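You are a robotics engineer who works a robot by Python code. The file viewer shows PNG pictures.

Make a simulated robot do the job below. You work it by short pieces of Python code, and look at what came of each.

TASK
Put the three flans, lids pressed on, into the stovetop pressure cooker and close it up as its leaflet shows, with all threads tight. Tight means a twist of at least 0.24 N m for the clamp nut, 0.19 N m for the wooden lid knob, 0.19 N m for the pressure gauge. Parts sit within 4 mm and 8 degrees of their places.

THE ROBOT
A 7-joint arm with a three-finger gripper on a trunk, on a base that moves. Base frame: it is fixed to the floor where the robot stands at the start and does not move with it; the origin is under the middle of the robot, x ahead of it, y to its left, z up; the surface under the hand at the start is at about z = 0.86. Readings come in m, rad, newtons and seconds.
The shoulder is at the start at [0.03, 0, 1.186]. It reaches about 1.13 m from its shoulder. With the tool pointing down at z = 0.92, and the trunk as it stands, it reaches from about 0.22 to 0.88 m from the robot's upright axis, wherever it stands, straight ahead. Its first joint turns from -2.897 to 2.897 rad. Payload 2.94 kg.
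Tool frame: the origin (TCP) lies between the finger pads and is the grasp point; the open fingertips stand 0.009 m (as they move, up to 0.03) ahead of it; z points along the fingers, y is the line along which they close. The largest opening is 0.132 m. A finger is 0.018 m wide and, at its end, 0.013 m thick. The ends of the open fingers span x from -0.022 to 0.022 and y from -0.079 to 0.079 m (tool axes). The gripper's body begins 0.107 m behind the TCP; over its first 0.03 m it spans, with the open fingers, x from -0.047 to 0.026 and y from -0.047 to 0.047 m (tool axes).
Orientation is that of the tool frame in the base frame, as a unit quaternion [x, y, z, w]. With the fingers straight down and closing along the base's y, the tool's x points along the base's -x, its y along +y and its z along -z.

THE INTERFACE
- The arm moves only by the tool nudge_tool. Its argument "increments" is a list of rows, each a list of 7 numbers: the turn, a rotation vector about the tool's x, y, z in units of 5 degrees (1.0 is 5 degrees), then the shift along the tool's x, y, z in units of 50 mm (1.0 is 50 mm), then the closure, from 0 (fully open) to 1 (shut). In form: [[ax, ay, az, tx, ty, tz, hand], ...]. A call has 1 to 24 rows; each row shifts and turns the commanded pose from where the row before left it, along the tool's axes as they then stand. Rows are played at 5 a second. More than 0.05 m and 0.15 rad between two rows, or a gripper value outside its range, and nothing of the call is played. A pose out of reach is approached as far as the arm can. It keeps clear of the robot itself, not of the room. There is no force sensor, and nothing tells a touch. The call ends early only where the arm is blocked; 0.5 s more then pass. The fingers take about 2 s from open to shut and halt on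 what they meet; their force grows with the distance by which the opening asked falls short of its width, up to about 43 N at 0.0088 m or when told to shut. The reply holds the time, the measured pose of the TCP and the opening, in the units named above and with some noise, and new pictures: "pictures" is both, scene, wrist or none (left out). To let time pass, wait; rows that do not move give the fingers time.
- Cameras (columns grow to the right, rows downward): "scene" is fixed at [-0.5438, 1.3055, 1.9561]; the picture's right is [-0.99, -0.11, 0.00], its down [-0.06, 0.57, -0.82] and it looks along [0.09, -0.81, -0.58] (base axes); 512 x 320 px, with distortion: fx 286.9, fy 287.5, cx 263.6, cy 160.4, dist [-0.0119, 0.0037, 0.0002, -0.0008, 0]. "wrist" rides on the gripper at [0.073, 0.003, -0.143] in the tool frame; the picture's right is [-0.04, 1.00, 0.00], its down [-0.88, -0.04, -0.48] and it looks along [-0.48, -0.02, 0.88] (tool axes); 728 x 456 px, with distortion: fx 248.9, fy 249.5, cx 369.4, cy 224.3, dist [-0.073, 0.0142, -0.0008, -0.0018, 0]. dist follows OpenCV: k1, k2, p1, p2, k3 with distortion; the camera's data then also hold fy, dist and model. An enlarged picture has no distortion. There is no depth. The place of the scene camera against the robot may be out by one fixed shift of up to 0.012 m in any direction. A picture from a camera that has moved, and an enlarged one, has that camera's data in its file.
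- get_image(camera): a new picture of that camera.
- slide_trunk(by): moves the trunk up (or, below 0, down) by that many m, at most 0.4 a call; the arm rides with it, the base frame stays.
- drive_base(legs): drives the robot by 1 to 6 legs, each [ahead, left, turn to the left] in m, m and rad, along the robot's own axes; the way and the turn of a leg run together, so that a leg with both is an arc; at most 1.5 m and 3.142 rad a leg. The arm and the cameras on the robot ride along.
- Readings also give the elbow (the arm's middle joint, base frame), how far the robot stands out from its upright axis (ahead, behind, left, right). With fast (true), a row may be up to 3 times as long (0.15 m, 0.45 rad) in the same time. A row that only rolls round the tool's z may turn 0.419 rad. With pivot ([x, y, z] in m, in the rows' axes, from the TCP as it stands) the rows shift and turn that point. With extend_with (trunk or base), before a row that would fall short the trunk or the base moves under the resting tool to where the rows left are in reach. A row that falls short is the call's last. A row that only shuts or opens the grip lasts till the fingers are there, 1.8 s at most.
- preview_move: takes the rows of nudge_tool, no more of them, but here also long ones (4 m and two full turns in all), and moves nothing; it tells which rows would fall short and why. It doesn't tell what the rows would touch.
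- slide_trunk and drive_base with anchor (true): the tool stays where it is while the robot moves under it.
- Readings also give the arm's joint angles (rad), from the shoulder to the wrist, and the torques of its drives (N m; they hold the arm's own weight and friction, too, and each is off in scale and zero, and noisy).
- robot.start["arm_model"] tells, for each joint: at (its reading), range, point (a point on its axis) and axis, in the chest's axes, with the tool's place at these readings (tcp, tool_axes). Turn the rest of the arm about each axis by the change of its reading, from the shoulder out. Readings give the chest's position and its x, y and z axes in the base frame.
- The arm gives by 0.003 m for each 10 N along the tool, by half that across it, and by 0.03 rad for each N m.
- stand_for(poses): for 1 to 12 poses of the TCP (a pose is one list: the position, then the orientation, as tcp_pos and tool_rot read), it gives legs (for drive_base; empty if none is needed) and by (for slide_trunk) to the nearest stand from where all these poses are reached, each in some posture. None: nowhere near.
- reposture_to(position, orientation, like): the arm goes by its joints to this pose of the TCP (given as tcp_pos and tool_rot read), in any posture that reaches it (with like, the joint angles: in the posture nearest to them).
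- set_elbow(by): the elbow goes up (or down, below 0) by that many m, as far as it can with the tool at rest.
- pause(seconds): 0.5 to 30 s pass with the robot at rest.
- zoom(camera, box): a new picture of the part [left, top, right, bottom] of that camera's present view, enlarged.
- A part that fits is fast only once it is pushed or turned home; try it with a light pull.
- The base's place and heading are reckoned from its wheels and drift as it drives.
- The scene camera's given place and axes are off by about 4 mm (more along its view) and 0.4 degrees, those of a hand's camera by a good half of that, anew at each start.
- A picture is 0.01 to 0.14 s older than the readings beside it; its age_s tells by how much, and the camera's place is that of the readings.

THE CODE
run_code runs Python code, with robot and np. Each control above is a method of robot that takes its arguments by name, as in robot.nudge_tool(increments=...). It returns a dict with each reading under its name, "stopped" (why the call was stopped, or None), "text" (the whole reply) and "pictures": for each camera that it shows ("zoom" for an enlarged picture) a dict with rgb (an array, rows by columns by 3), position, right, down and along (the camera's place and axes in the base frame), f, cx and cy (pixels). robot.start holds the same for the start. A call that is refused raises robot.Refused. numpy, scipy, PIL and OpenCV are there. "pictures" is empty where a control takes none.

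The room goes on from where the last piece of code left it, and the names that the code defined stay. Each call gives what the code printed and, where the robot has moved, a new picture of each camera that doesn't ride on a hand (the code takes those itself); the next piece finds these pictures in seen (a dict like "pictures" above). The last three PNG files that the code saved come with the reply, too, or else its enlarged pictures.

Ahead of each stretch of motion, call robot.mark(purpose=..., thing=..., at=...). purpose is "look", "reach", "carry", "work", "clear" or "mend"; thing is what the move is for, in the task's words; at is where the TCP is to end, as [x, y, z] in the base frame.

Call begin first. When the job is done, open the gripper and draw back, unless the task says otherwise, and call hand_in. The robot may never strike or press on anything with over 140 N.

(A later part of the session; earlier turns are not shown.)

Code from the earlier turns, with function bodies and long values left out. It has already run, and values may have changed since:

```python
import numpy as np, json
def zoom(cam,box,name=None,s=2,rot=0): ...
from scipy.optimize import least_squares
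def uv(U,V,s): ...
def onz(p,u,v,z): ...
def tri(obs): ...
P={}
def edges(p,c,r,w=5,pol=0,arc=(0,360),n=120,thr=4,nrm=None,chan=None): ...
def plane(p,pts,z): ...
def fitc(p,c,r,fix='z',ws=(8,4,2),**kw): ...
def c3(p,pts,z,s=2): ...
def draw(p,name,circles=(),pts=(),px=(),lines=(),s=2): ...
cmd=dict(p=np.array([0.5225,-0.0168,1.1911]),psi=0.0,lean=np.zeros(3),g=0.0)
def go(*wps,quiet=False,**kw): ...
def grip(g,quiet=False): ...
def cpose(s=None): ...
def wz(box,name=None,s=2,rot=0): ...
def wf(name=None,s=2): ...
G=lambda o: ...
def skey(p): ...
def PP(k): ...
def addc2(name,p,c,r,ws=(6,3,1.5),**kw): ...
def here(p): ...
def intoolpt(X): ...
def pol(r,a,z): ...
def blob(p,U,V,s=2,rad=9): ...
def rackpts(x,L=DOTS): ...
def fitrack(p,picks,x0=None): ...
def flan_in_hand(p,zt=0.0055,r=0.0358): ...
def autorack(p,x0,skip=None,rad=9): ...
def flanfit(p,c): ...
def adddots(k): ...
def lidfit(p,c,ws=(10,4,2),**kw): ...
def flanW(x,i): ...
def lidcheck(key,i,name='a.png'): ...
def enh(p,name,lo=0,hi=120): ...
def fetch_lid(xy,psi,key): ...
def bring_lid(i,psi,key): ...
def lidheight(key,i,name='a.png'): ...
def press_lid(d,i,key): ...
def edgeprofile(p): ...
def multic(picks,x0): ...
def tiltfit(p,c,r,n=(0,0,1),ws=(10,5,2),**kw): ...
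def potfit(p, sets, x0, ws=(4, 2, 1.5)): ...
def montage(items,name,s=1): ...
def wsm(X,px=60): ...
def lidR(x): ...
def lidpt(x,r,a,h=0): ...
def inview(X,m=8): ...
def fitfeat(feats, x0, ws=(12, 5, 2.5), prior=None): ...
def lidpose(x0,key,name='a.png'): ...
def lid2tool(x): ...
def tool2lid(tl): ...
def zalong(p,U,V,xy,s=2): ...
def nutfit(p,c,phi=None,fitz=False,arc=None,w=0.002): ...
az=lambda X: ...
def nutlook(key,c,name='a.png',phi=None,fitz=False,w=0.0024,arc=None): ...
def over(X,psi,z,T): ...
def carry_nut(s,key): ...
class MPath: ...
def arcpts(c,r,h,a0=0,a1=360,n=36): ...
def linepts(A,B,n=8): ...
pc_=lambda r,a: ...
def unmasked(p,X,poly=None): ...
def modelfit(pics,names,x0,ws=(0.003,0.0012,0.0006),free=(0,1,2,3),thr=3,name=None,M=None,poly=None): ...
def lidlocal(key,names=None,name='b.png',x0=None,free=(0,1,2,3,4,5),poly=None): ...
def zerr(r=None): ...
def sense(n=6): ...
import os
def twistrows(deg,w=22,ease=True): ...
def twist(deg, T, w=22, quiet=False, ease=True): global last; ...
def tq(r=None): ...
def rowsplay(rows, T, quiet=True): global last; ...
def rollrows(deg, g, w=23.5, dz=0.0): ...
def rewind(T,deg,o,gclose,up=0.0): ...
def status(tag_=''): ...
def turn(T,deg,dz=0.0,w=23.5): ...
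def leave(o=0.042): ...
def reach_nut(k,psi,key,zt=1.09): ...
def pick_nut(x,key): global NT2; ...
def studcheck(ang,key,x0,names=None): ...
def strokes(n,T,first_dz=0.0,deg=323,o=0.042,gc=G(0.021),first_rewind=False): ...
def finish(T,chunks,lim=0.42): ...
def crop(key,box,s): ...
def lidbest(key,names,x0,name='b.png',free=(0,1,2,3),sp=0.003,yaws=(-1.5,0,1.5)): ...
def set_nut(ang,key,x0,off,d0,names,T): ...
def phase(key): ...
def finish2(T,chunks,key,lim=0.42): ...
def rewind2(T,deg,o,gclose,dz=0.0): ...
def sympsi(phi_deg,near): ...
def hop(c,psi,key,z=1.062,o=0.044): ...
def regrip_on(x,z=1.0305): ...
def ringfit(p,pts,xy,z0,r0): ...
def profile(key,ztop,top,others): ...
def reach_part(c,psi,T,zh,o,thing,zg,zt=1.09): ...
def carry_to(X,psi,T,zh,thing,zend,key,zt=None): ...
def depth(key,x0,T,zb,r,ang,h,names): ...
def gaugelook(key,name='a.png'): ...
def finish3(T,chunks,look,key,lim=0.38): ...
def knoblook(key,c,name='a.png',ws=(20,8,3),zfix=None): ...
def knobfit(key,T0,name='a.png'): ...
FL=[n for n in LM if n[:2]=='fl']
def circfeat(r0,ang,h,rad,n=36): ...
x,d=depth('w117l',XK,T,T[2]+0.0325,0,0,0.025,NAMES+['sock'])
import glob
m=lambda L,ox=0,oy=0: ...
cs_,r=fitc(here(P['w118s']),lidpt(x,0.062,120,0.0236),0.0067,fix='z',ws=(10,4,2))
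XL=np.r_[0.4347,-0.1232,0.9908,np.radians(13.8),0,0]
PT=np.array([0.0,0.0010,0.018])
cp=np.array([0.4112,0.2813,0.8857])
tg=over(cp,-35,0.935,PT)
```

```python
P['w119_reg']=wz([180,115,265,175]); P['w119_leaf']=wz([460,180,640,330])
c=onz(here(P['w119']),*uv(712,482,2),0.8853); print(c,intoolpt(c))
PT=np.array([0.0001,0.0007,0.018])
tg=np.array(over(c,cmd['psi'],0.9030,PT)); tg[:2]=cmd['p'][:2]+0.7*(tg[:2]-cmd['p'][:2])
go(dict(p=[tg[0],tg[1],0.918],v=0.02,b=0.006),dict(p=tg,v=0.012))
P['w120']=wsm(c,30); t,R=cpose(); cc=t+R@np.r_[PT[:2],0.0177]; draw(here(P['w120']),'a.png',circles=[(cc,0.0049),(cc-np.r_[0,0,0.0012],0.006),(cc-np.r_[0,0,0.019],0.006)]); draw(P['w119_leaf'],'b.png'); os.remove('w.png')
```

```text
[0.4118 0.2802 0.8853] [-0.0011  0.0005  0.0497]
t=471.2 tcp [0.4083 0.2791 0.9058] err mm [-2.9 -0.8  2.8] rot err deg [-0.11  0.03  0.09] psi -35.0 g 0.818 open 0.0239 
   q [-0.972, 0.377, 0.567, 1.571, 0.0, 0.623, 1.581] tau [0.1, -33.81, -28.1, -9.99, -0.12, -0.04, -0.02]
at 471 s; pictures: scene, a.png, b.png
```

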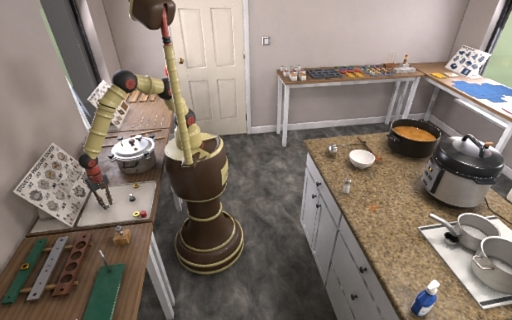

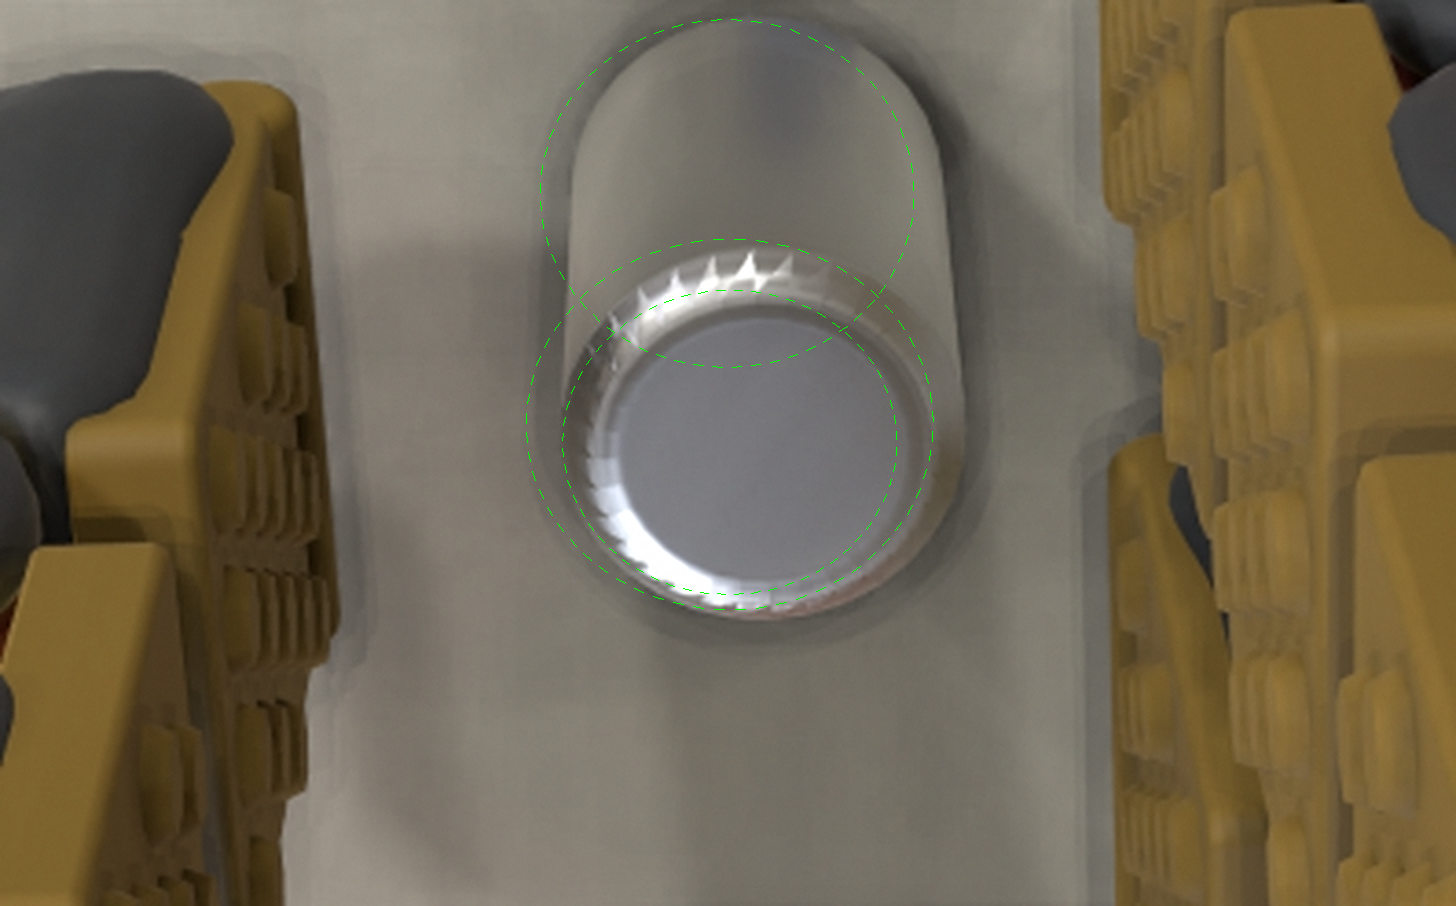

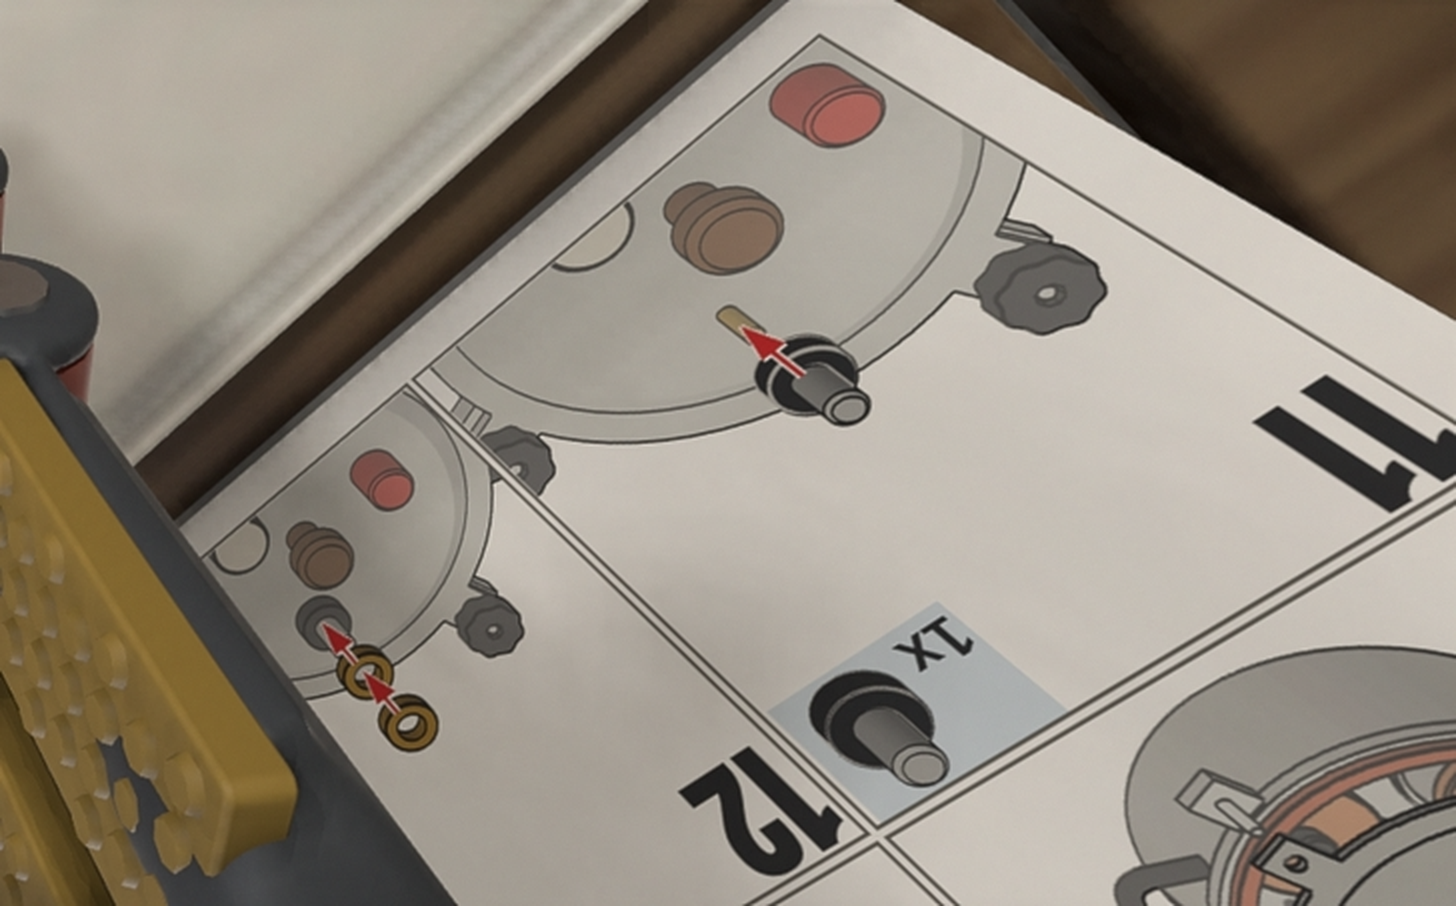

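```python
grip(G(0.003))
t,R=cpose(); P['w121']=wsm(t+R@np.r_[0,0.001,0.022],30); draw(here(P['w121']),'a.png',circles=[(cc,0.0049),(cc-np.r_[0,0,0.0012],0.006),(cc-np.r_[0,0,0.019],0.006)]); os.remove('b.png')
```

```text
t=472.7 tcp [0.4084 0.2788 0.906 ] err mm [-2.8 -1.1  3. ] rot err deg [-0.22  0.07  0.09] psi -35.0 g 0.977 open 0.0100 
   q [-0.972, 0.379, 0.567, 1.569, 0.0, 0.627, 1.58] tau [0.25, -33.54, -28.33, -10.54, -0.07, -0.04, -0.04]
at 473 s; pictures: scene, a.png
```

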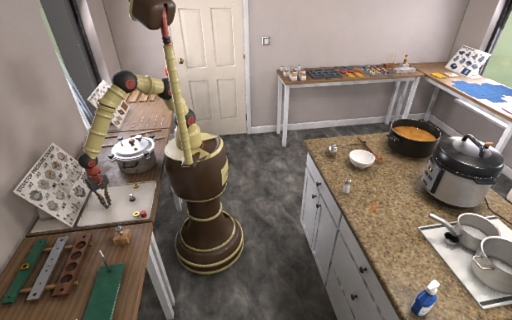

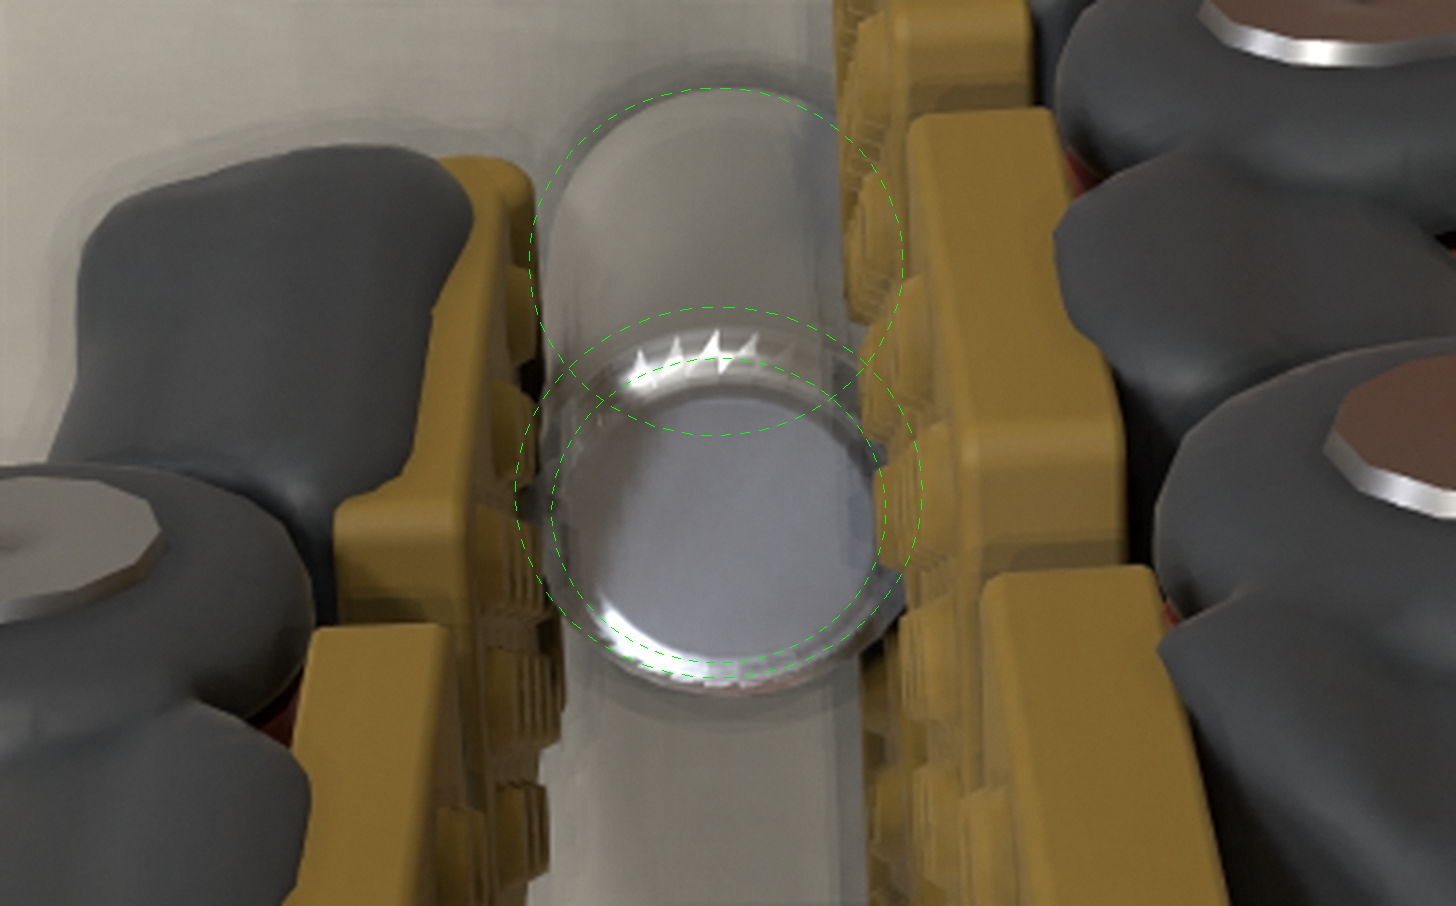

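```python
PB=np.array([0.0,0.0010,0.0378]); so=lidpt(XL,0.062,120,0.0236); tg=over(so,-35,1.062,PB)
robot.mark(purpose='carry',thing='steel pin',at=[tg[0],tg[1],1.044])
go(dict(z=0.93,v=0.02,b=0.01),dict(z=1.095,b=0.09),dict(p=[tg[0],tg[1],1.095],b=0.025),dict(p=tg,v=0.02))
P['w122']=wsm(so,40); NAMES=FL+['dial']
x=lidlocal('w122l',names=NAMES,x0=XL,free=(0,1,2,3)); so=lidpt(x,0.062,120,0.0236); t,R=cpose(); print('d mm',(so-t-R@PB)*1000)
draw(here(P['w122']),'a.png',circles=[(so,0.0068),(so,0.0095),(t+R@(PB-np.r_[0,0,0.0011]),0.006)])
```

```text
t=476.7 tcp [ 0.3884 -0.0802  1.0636] err mm [-2.9 -1.   1.6] rot err deg [-0.29  0.21  0.2 ] psi -35.0 g 0.977 open 0.0100 
   q [-0.354, -0.353, 0.541, 2.192, -0.003, 0.763, 0.963] tau [0.26, -12.7, -20.05, -11.62, -0.06, -0.11, -0.07]
lid [ 0.4359 -0.1232  0.9909] yaw 12.94 tilt [0. 0.] n=97 med=0.07mm
d mm [ 1.8358  0.6355 -9.6524]
at 477 s; pictures: scene, b.png, a.png
```

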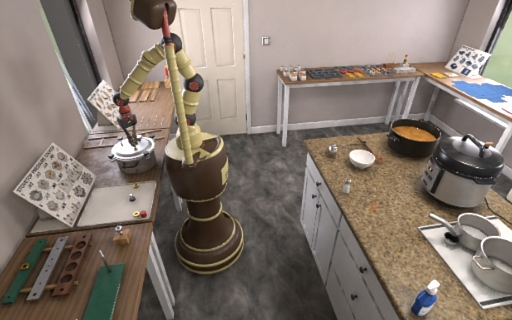

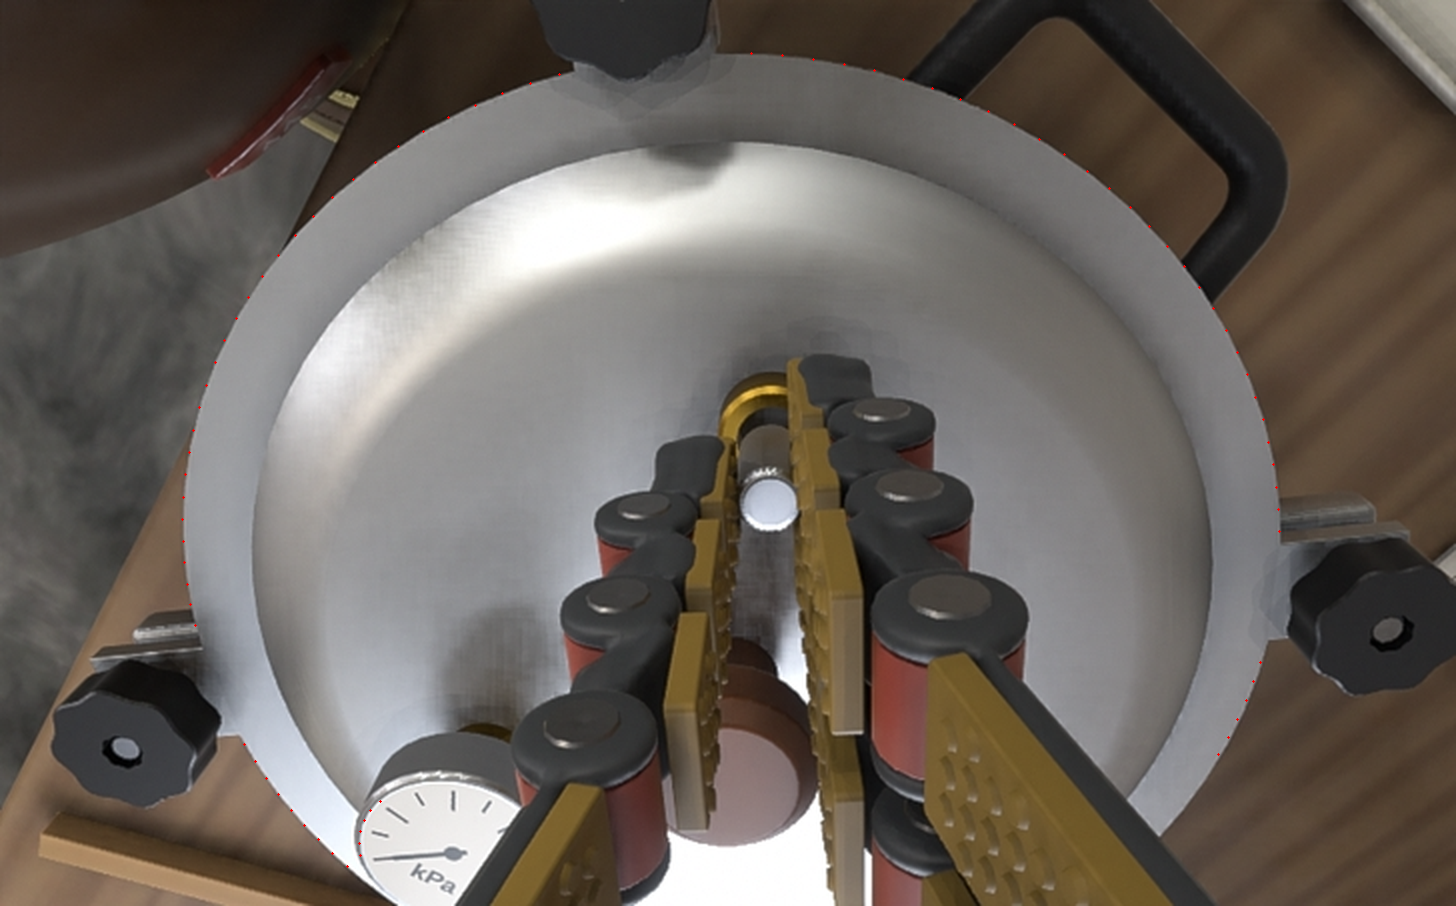

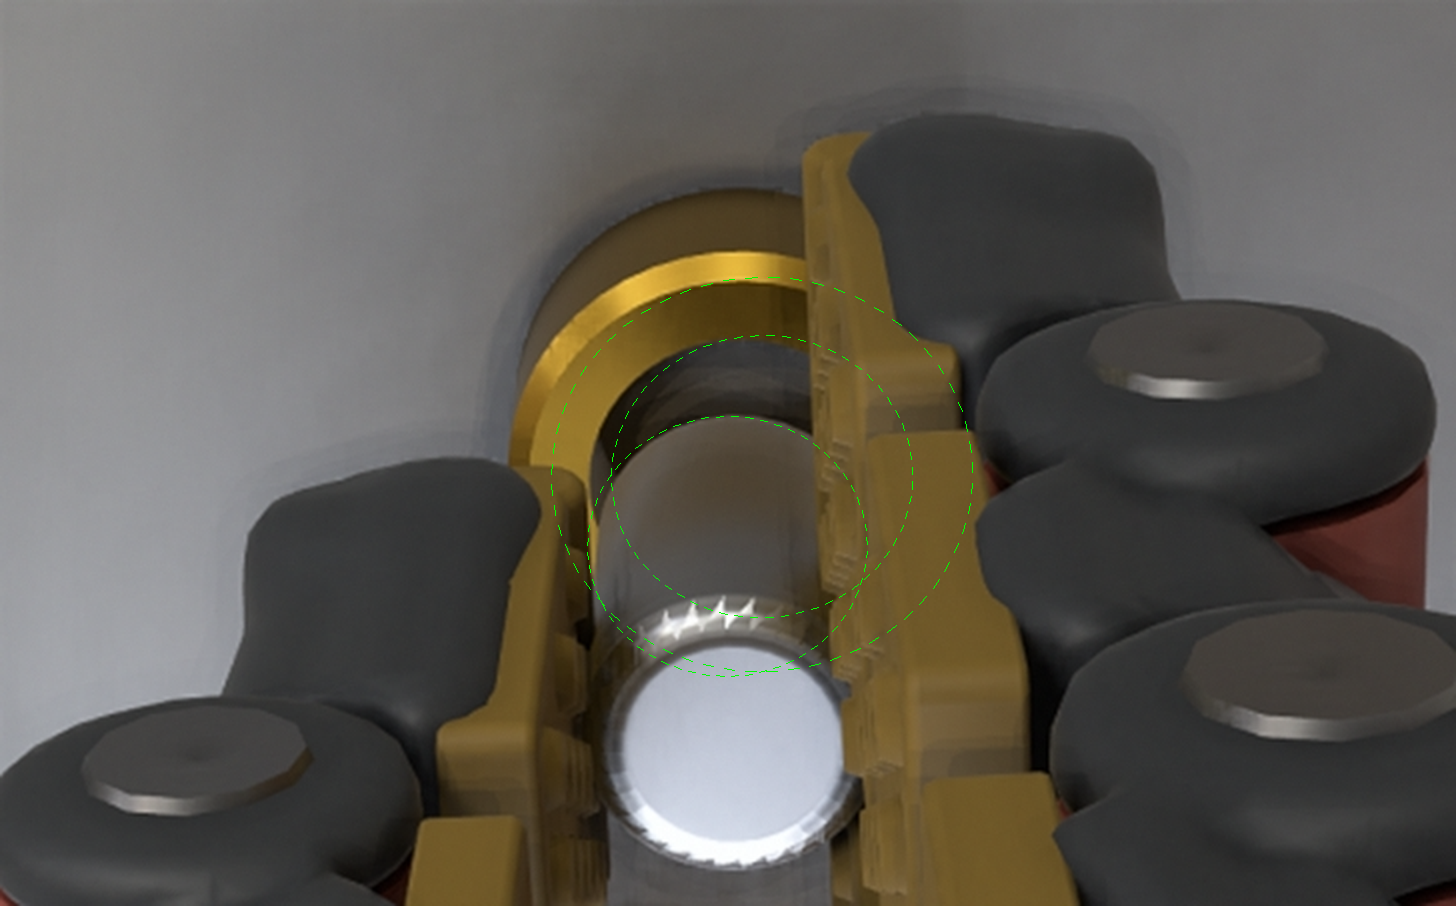

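```python
def circ_known(p,sets,z,c0):
    f=lambda v:np.concatenate([np.hypot(*(plane(p,[uv(U,V,2) for U,V in pts],z)[:,:2]-v).T)-r for pts,r in sets])
    s=least_squares(f,c0[:2],x_scale=0.001); return np.r_[s.x,z],np.abs(s.fun).max()*1000
so2,e=circ_known(here(P['w122']),[([(592,465),(620,395),(680,352),(745,341),(808,350)],0.0068),([(531,462),(580,350),(660,296),(745,282),(808,288)],0.0095)],so[2],so)
d=so2-t-R@PB; print(so2,e,d*1000)
tg=cmd['p']+np.r_[d[:2]*0.75,0]
go(dict(p=[tg[0],tg[1],1.0545],v=0.005))
P['w123']=wsm(so2,40); x2=lidlocal('w123l',names=FL,x0=x,free=(0,1,2)); so3=so2+x2[:3]-x[:3]; t,R=cpose(); print('d mm',(so3-t-R@PB)*1000)
draw(here(P['w123']),'a.png',circles=[(so3,0.0068),(so3,0.0095),(t+R@(PB-np.r_[0,0,0.0011]),0.006)]); os.remove('b.png')
```

```text
[ 0.3932 -0.0786  1.0145] 0.12062694718958153 [ 1.3696 -0.1858 -9.6524]
t=477.8 tcp [ 0.39   -0.0813  1.0576] err mm [-2.3 -2.   3.1] rot err deg [-0.07  0.14  0.09] psi -35.0 g 0.977 open 0.0100 
   q [-0.349, -0.342, 0.552, 2.189, -0.002, 0.744, 0.96] tau [-0.09, -12.26, -19.97, -11.77, -0.11, -0.09, -0.05]
lid [ 0.4351 -0.1226  0.9908] yaw 12.94 tilt [0. 0.] n=78 med=0.07mm
d mm [-0.4674  0.5667 -2.3189]
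at 478 s; pictures: scene, a.png
```

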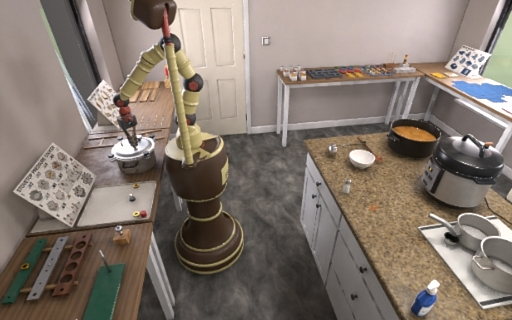

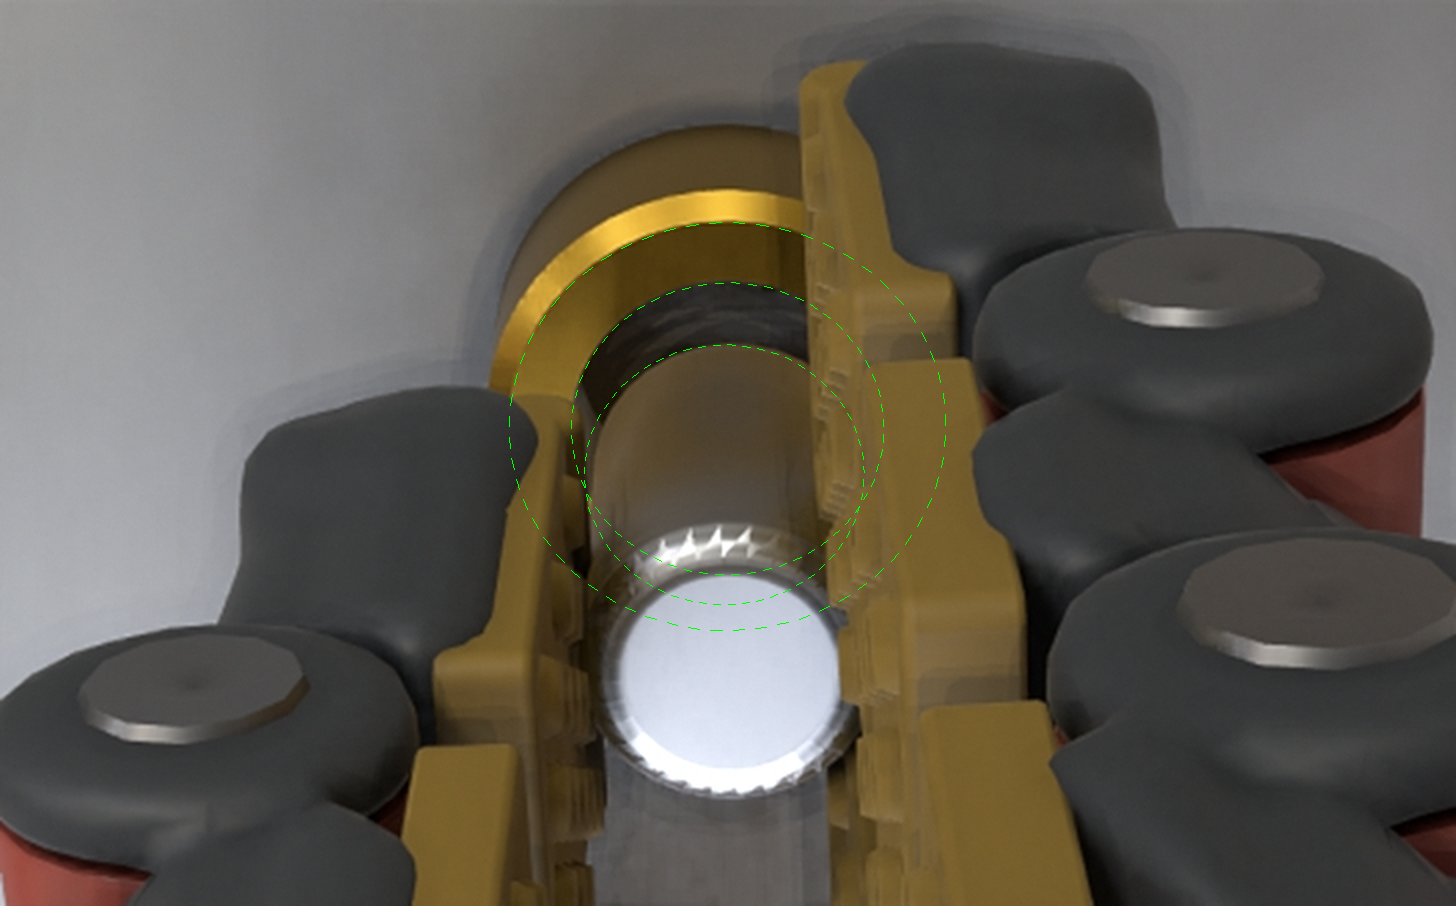

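```python
tg=cmd['p']+np.r_[-0.0003,0.00035,0]
go(dict(p=[tg[0],tg[1],1.0525],v=0.003,b=0.0005),dict(z=1.042,v=0.004))
P['w124']=wsm(so2,40); x3=lidlocal('w124l',names=FL,x0=x2,free=(0,1,2)); so4=so2+x3[:3]-x[:3]; t,R=cpose(); print('d mm',(so4-t-R@PB)*1000,'push',(x2[2]-x3[2])*1000)
draw(here(P['w124']),'a.png',circles=[(so4,0.0068),(so4,0.0095),(t+R@np.r_[-0.0005,0.001,0.0177],0.0049)]); os.remove('b.png')
```

```text
t=478.9 tcp [ 0.3911 -0.0805  1.0471] err mm [-0.9 -1.5  5.1] rot err deg [-0.07  0.14  0.09] psi -35.0 g 0.977 open 0.0100 
   q [-0.351, -0.33, 0.567, 2.19, -0.002, 0.716, 0.962] tau [-0.08, -10.27, -16.92, -10.17, -0.15, -0.52, -0.01]
lid [ 0.4351 -0.1232  0.9883] yaw 12.94 tilt [0. 0.] n=77 med=0.05mm
d mm [-0.1048 -0.4403  7.677 ] push 2.5040974602229538
at 479 s; pictures: scene, a.png
```

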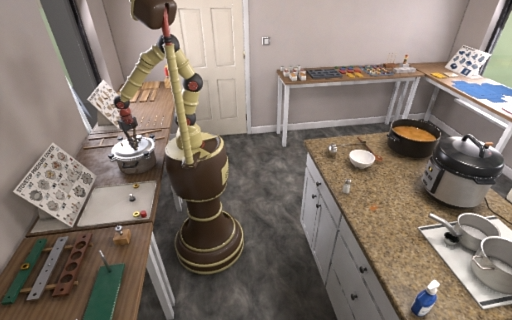

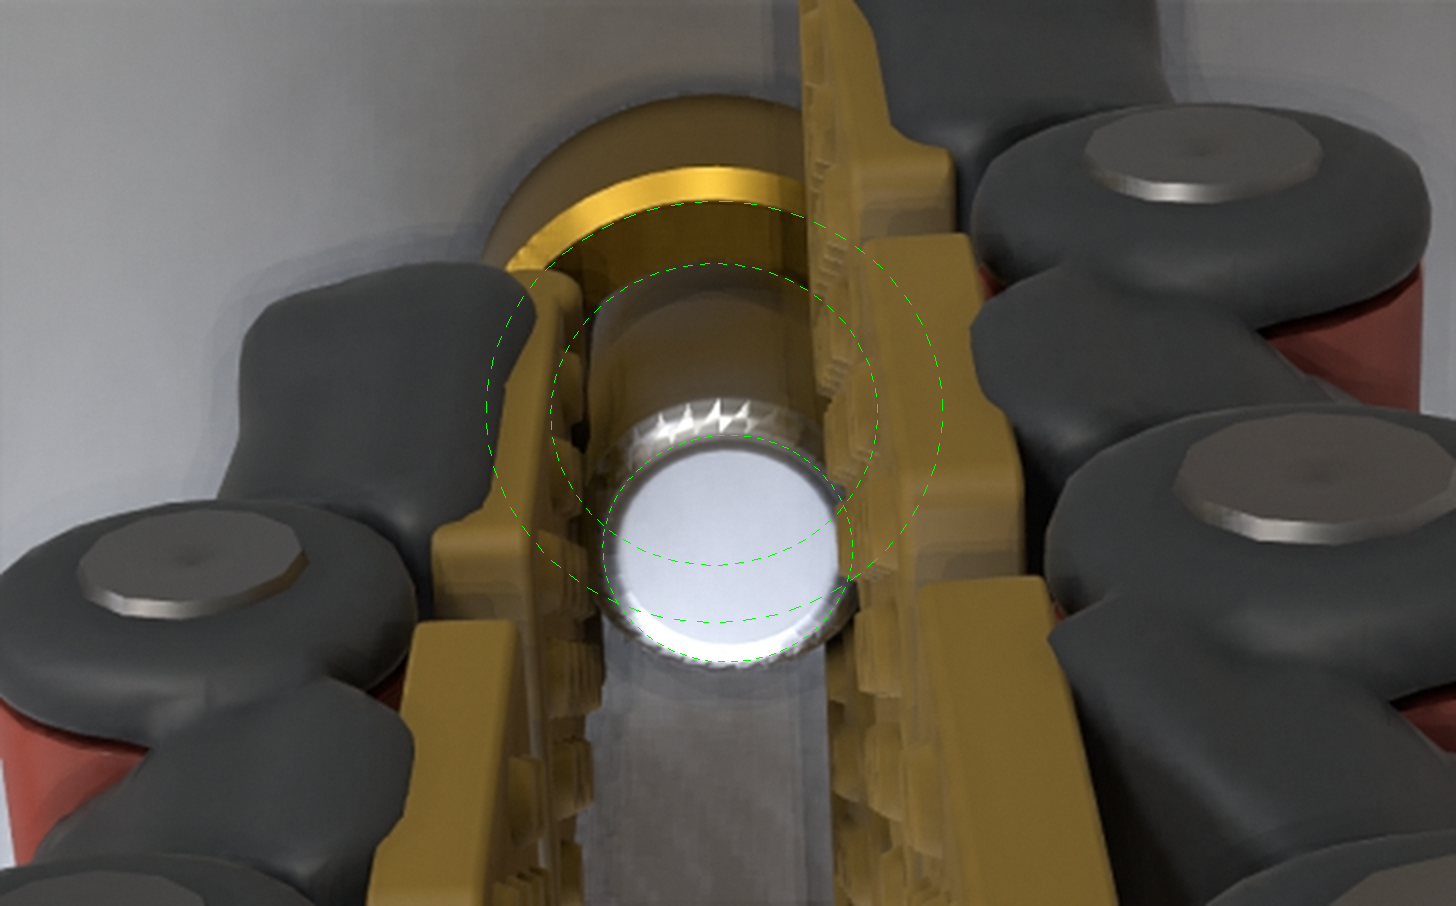

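```python
robot.mark(purpose='clear',thing='steel pin',at=[float(cmd['p'][0]),float(cmd['p'][1]),1.095])
go(dict(dp=[0,0,0.002]),quiet=True); grip(G(0.024),quiet=True)
P['w125']=wsm(so4,40); draw(P['w125'],'b.png')
c82=profile('w82_cap',0.893,[(890,660),(1150,423),(1307,570),(1050,814),(980,485)],[('bot',[(711,520),(800,340),(960,279)],0.8655,0.0143)])
cc_=np.r_[0.5*(c82[:2]+np.array([0.1896,0.3153])),0.893]; CT=np.array([0.0,0.0003,0.0135])
reach_part(cc_,-35,CT,0.945,0.041,'red cap',0.9065,zt=1.095)
P['w126']=wsm(cc_,45); P['w126f']=wf('w.png'); p=here(P['w126']); draw(p,'a.png',circles=[(cc_,0.0124),(cc_-np.r_[0,0,0.0272],0.0143)])
```

```text
w82_cap top [0.192  0.3184 0.893 ] r 0.0125
   bot z 0.8640 (29.0 below top) r 0.0139 err 0.05
t=483.8 tcp [0.1867 0.3138 0.9472] err mm [-3.9 -2.8  2.2] rot err deg [-0.18  0.18  0.45] psi -35.0 g 0.689 open 0.0409 
   q [-1.374, 0.202, 0.593, 1.714, 0.003, 0.63, 1.976] tau [0.84, -29.16, -26.5, -9.99, -0.02, -0.13, -0.09]
at 484 s; pictures: scene, b.png, w.png, a.png
```

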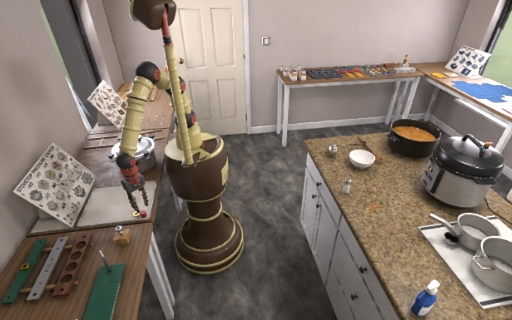

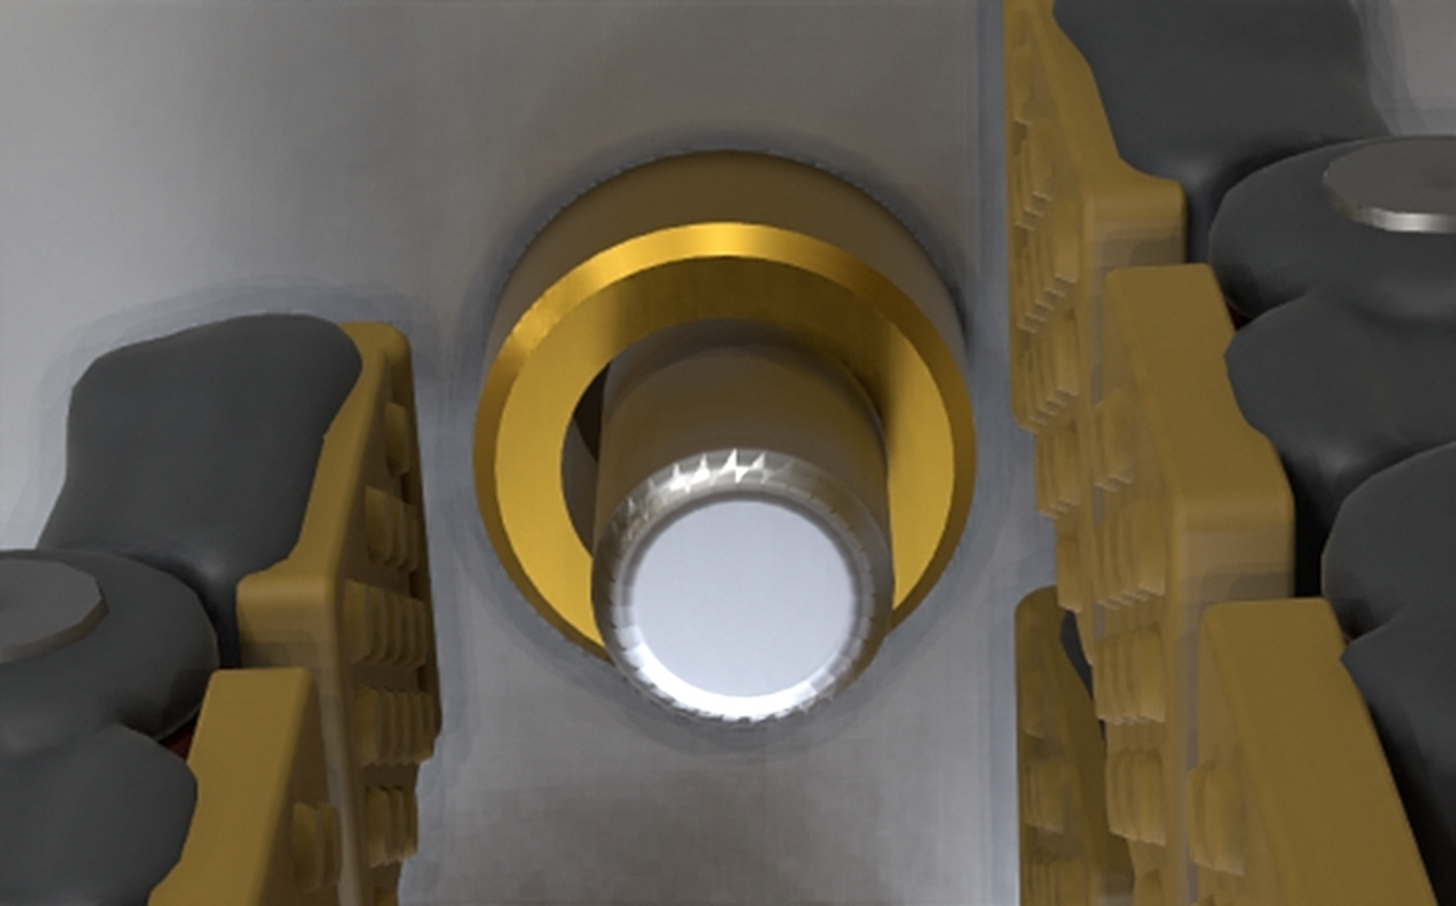

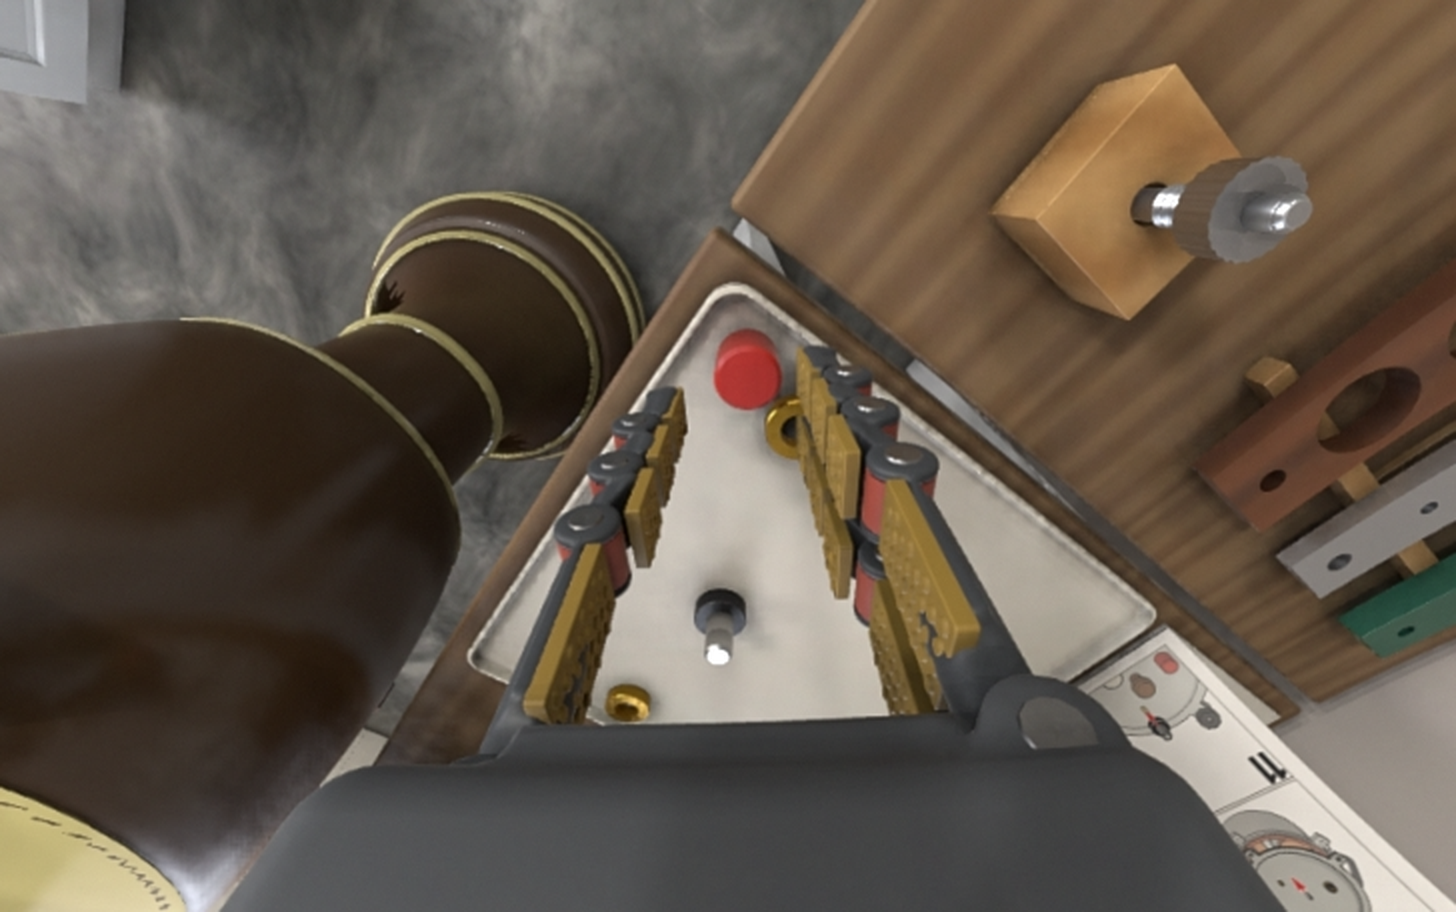

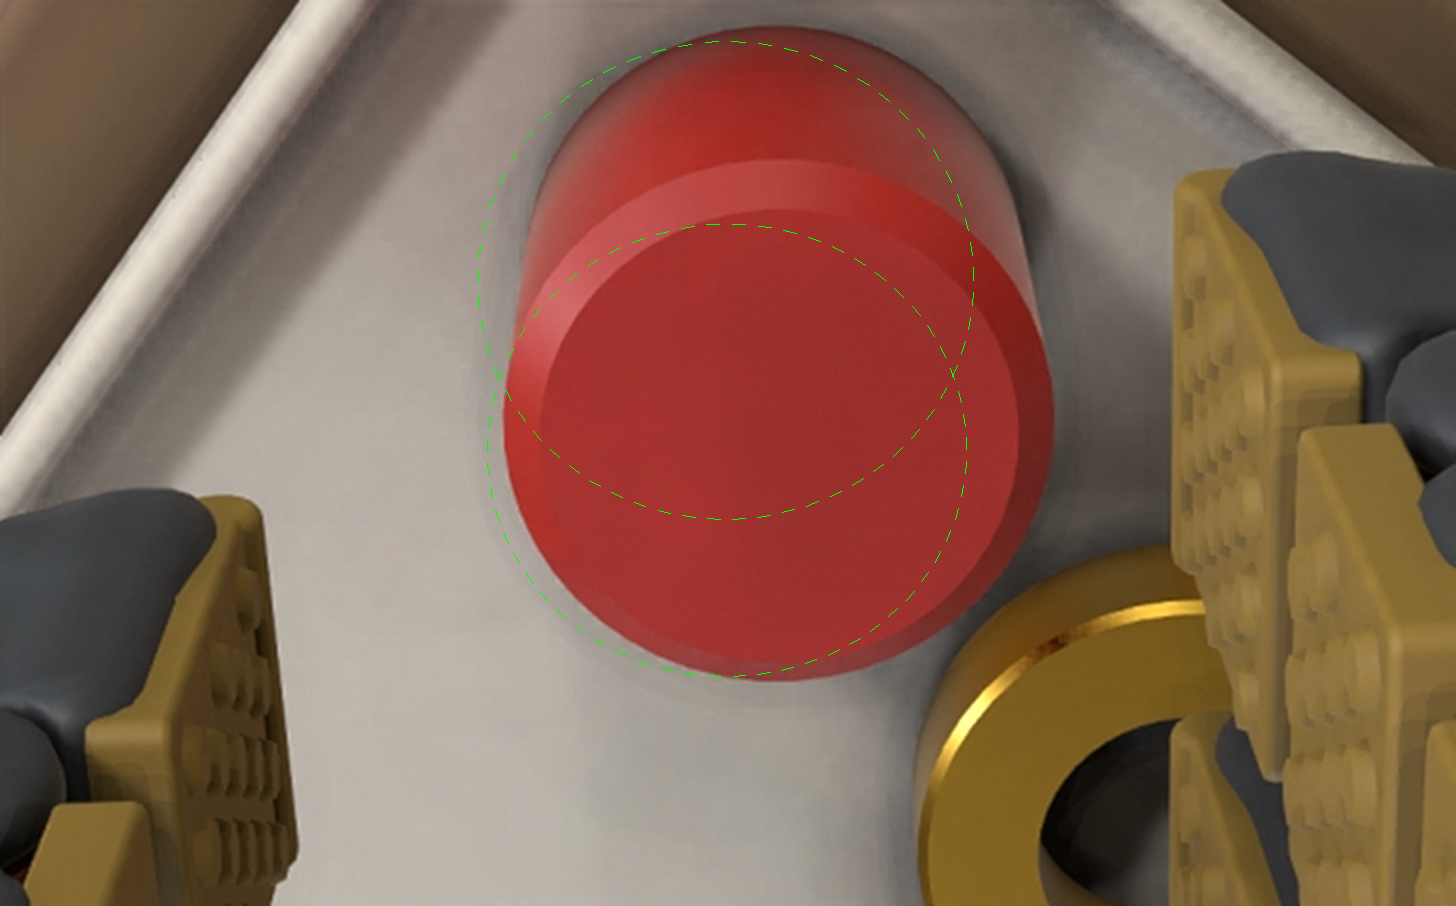

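```python
c,r=c3(here(P['w126']),[(541,420),(780,209),(1019,430),(780,661)],0.8924); print(c,r,intoolpt(c))
tg=np.array(over(c,cmd['psi'],0.9065,CT)); tg[:2]=cmd['p'][:2]+0.75*(tg[:2]-cmd['p'][:2])
go(dict(p=[tg[0],tg[1],0.924],v=0.02,b=0.006),dict(p=tg,v=0.012))
def capfit(key,c,name='a.png',ws=(16,6,2)):
    P[key]=wsm(c,50); p=here(P[key]); a=cmd['psi']; c=np.array(c,float); z0=c[2]
    for w in ws:
        e1=edges(p,c-np.r_[0,0,0.0019],0.0143,w=w,arc=(a-55,a+55),n=40,chan=(1,-0.5,-0.5),pol=-1,thr=2); e2=edges(p,c-np.r_[0,0,0.0272],0.0142,w=w,arc=(a+120,a+240),n=40,chan=(1,-0.5,-0.5),pol=-1,thr=2)
        def f(v): return np.r_[np.hypot(*(plane(p,e1,v[2]-0.0019)[:,:2]-v[:2]).T)-0.0143,np.hypot(*(plane(p,e2,v[2]-0.0272)[:,:2]-v[:2]).T)-0.0142,(v[2]-z0)*3]
        s=least_squares(f,c,loss='cauchy',f_scale=0.0002,x_scale=0.001); c=s.x
    T=intoolpt(c); print('  cap top in tool',(T*1000).round(1),'med %.2f'%(1000*np.median(np.abs(s.fun))),len(e1),len(e2)); draw(p,name,px=np.r_[e1,e2][::2],circles=[(c,0.0124)]); return T
T=capfit('w127',c,'b.png')
if np.linalg.norm(T[:2]-CT[:2])<0.002:
    grip(G(0.018)); t,R=cpose(); CT=capfit('w128',t+R@np.r_[CT[:2],T[2]])
os.remove('w.png')
```

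```text
[0.192  0.3194 0.8924] 0.012390838527813136 [0.0004 0.0032 0.0526]
t=485.0 tcp [0.1885 0.3162 0.9087] err mm [-3.  -2.3  2.2] rot err deg [-0.18  0.18  0.45] psi -35.0 g 0.689 open 0.0409 
   q [-1.374, 0.262, 0.627, 1.689, 0.003, 0.56, 1.974] tau [0.39, -30.58, -26.92, -9.31, -0.07, -0.14, -0.06]
  cap top in tool [ 0.7  1.1 12.4] med 0.01 34 27
t=486.2 tcp [0.1886 0.3161 0.9091] err mm [-2.9 -2.4  2.6] rot err deg [-0.29  0.21  0.45] psi -35.0 g 0.864 open 0.0278 
   q [-1.374, 0.262, 0.627, 1.689, 0.005, 0.562, 1.972] tau [0.38, -29.94, -26.75, -9.55, -0.08, -0.04, -0.1]
  cap top in tool [ 0.8  0.4 12.4] med 0.03 36 21
at 486 s; pictures: scene, b.png, a.png
```

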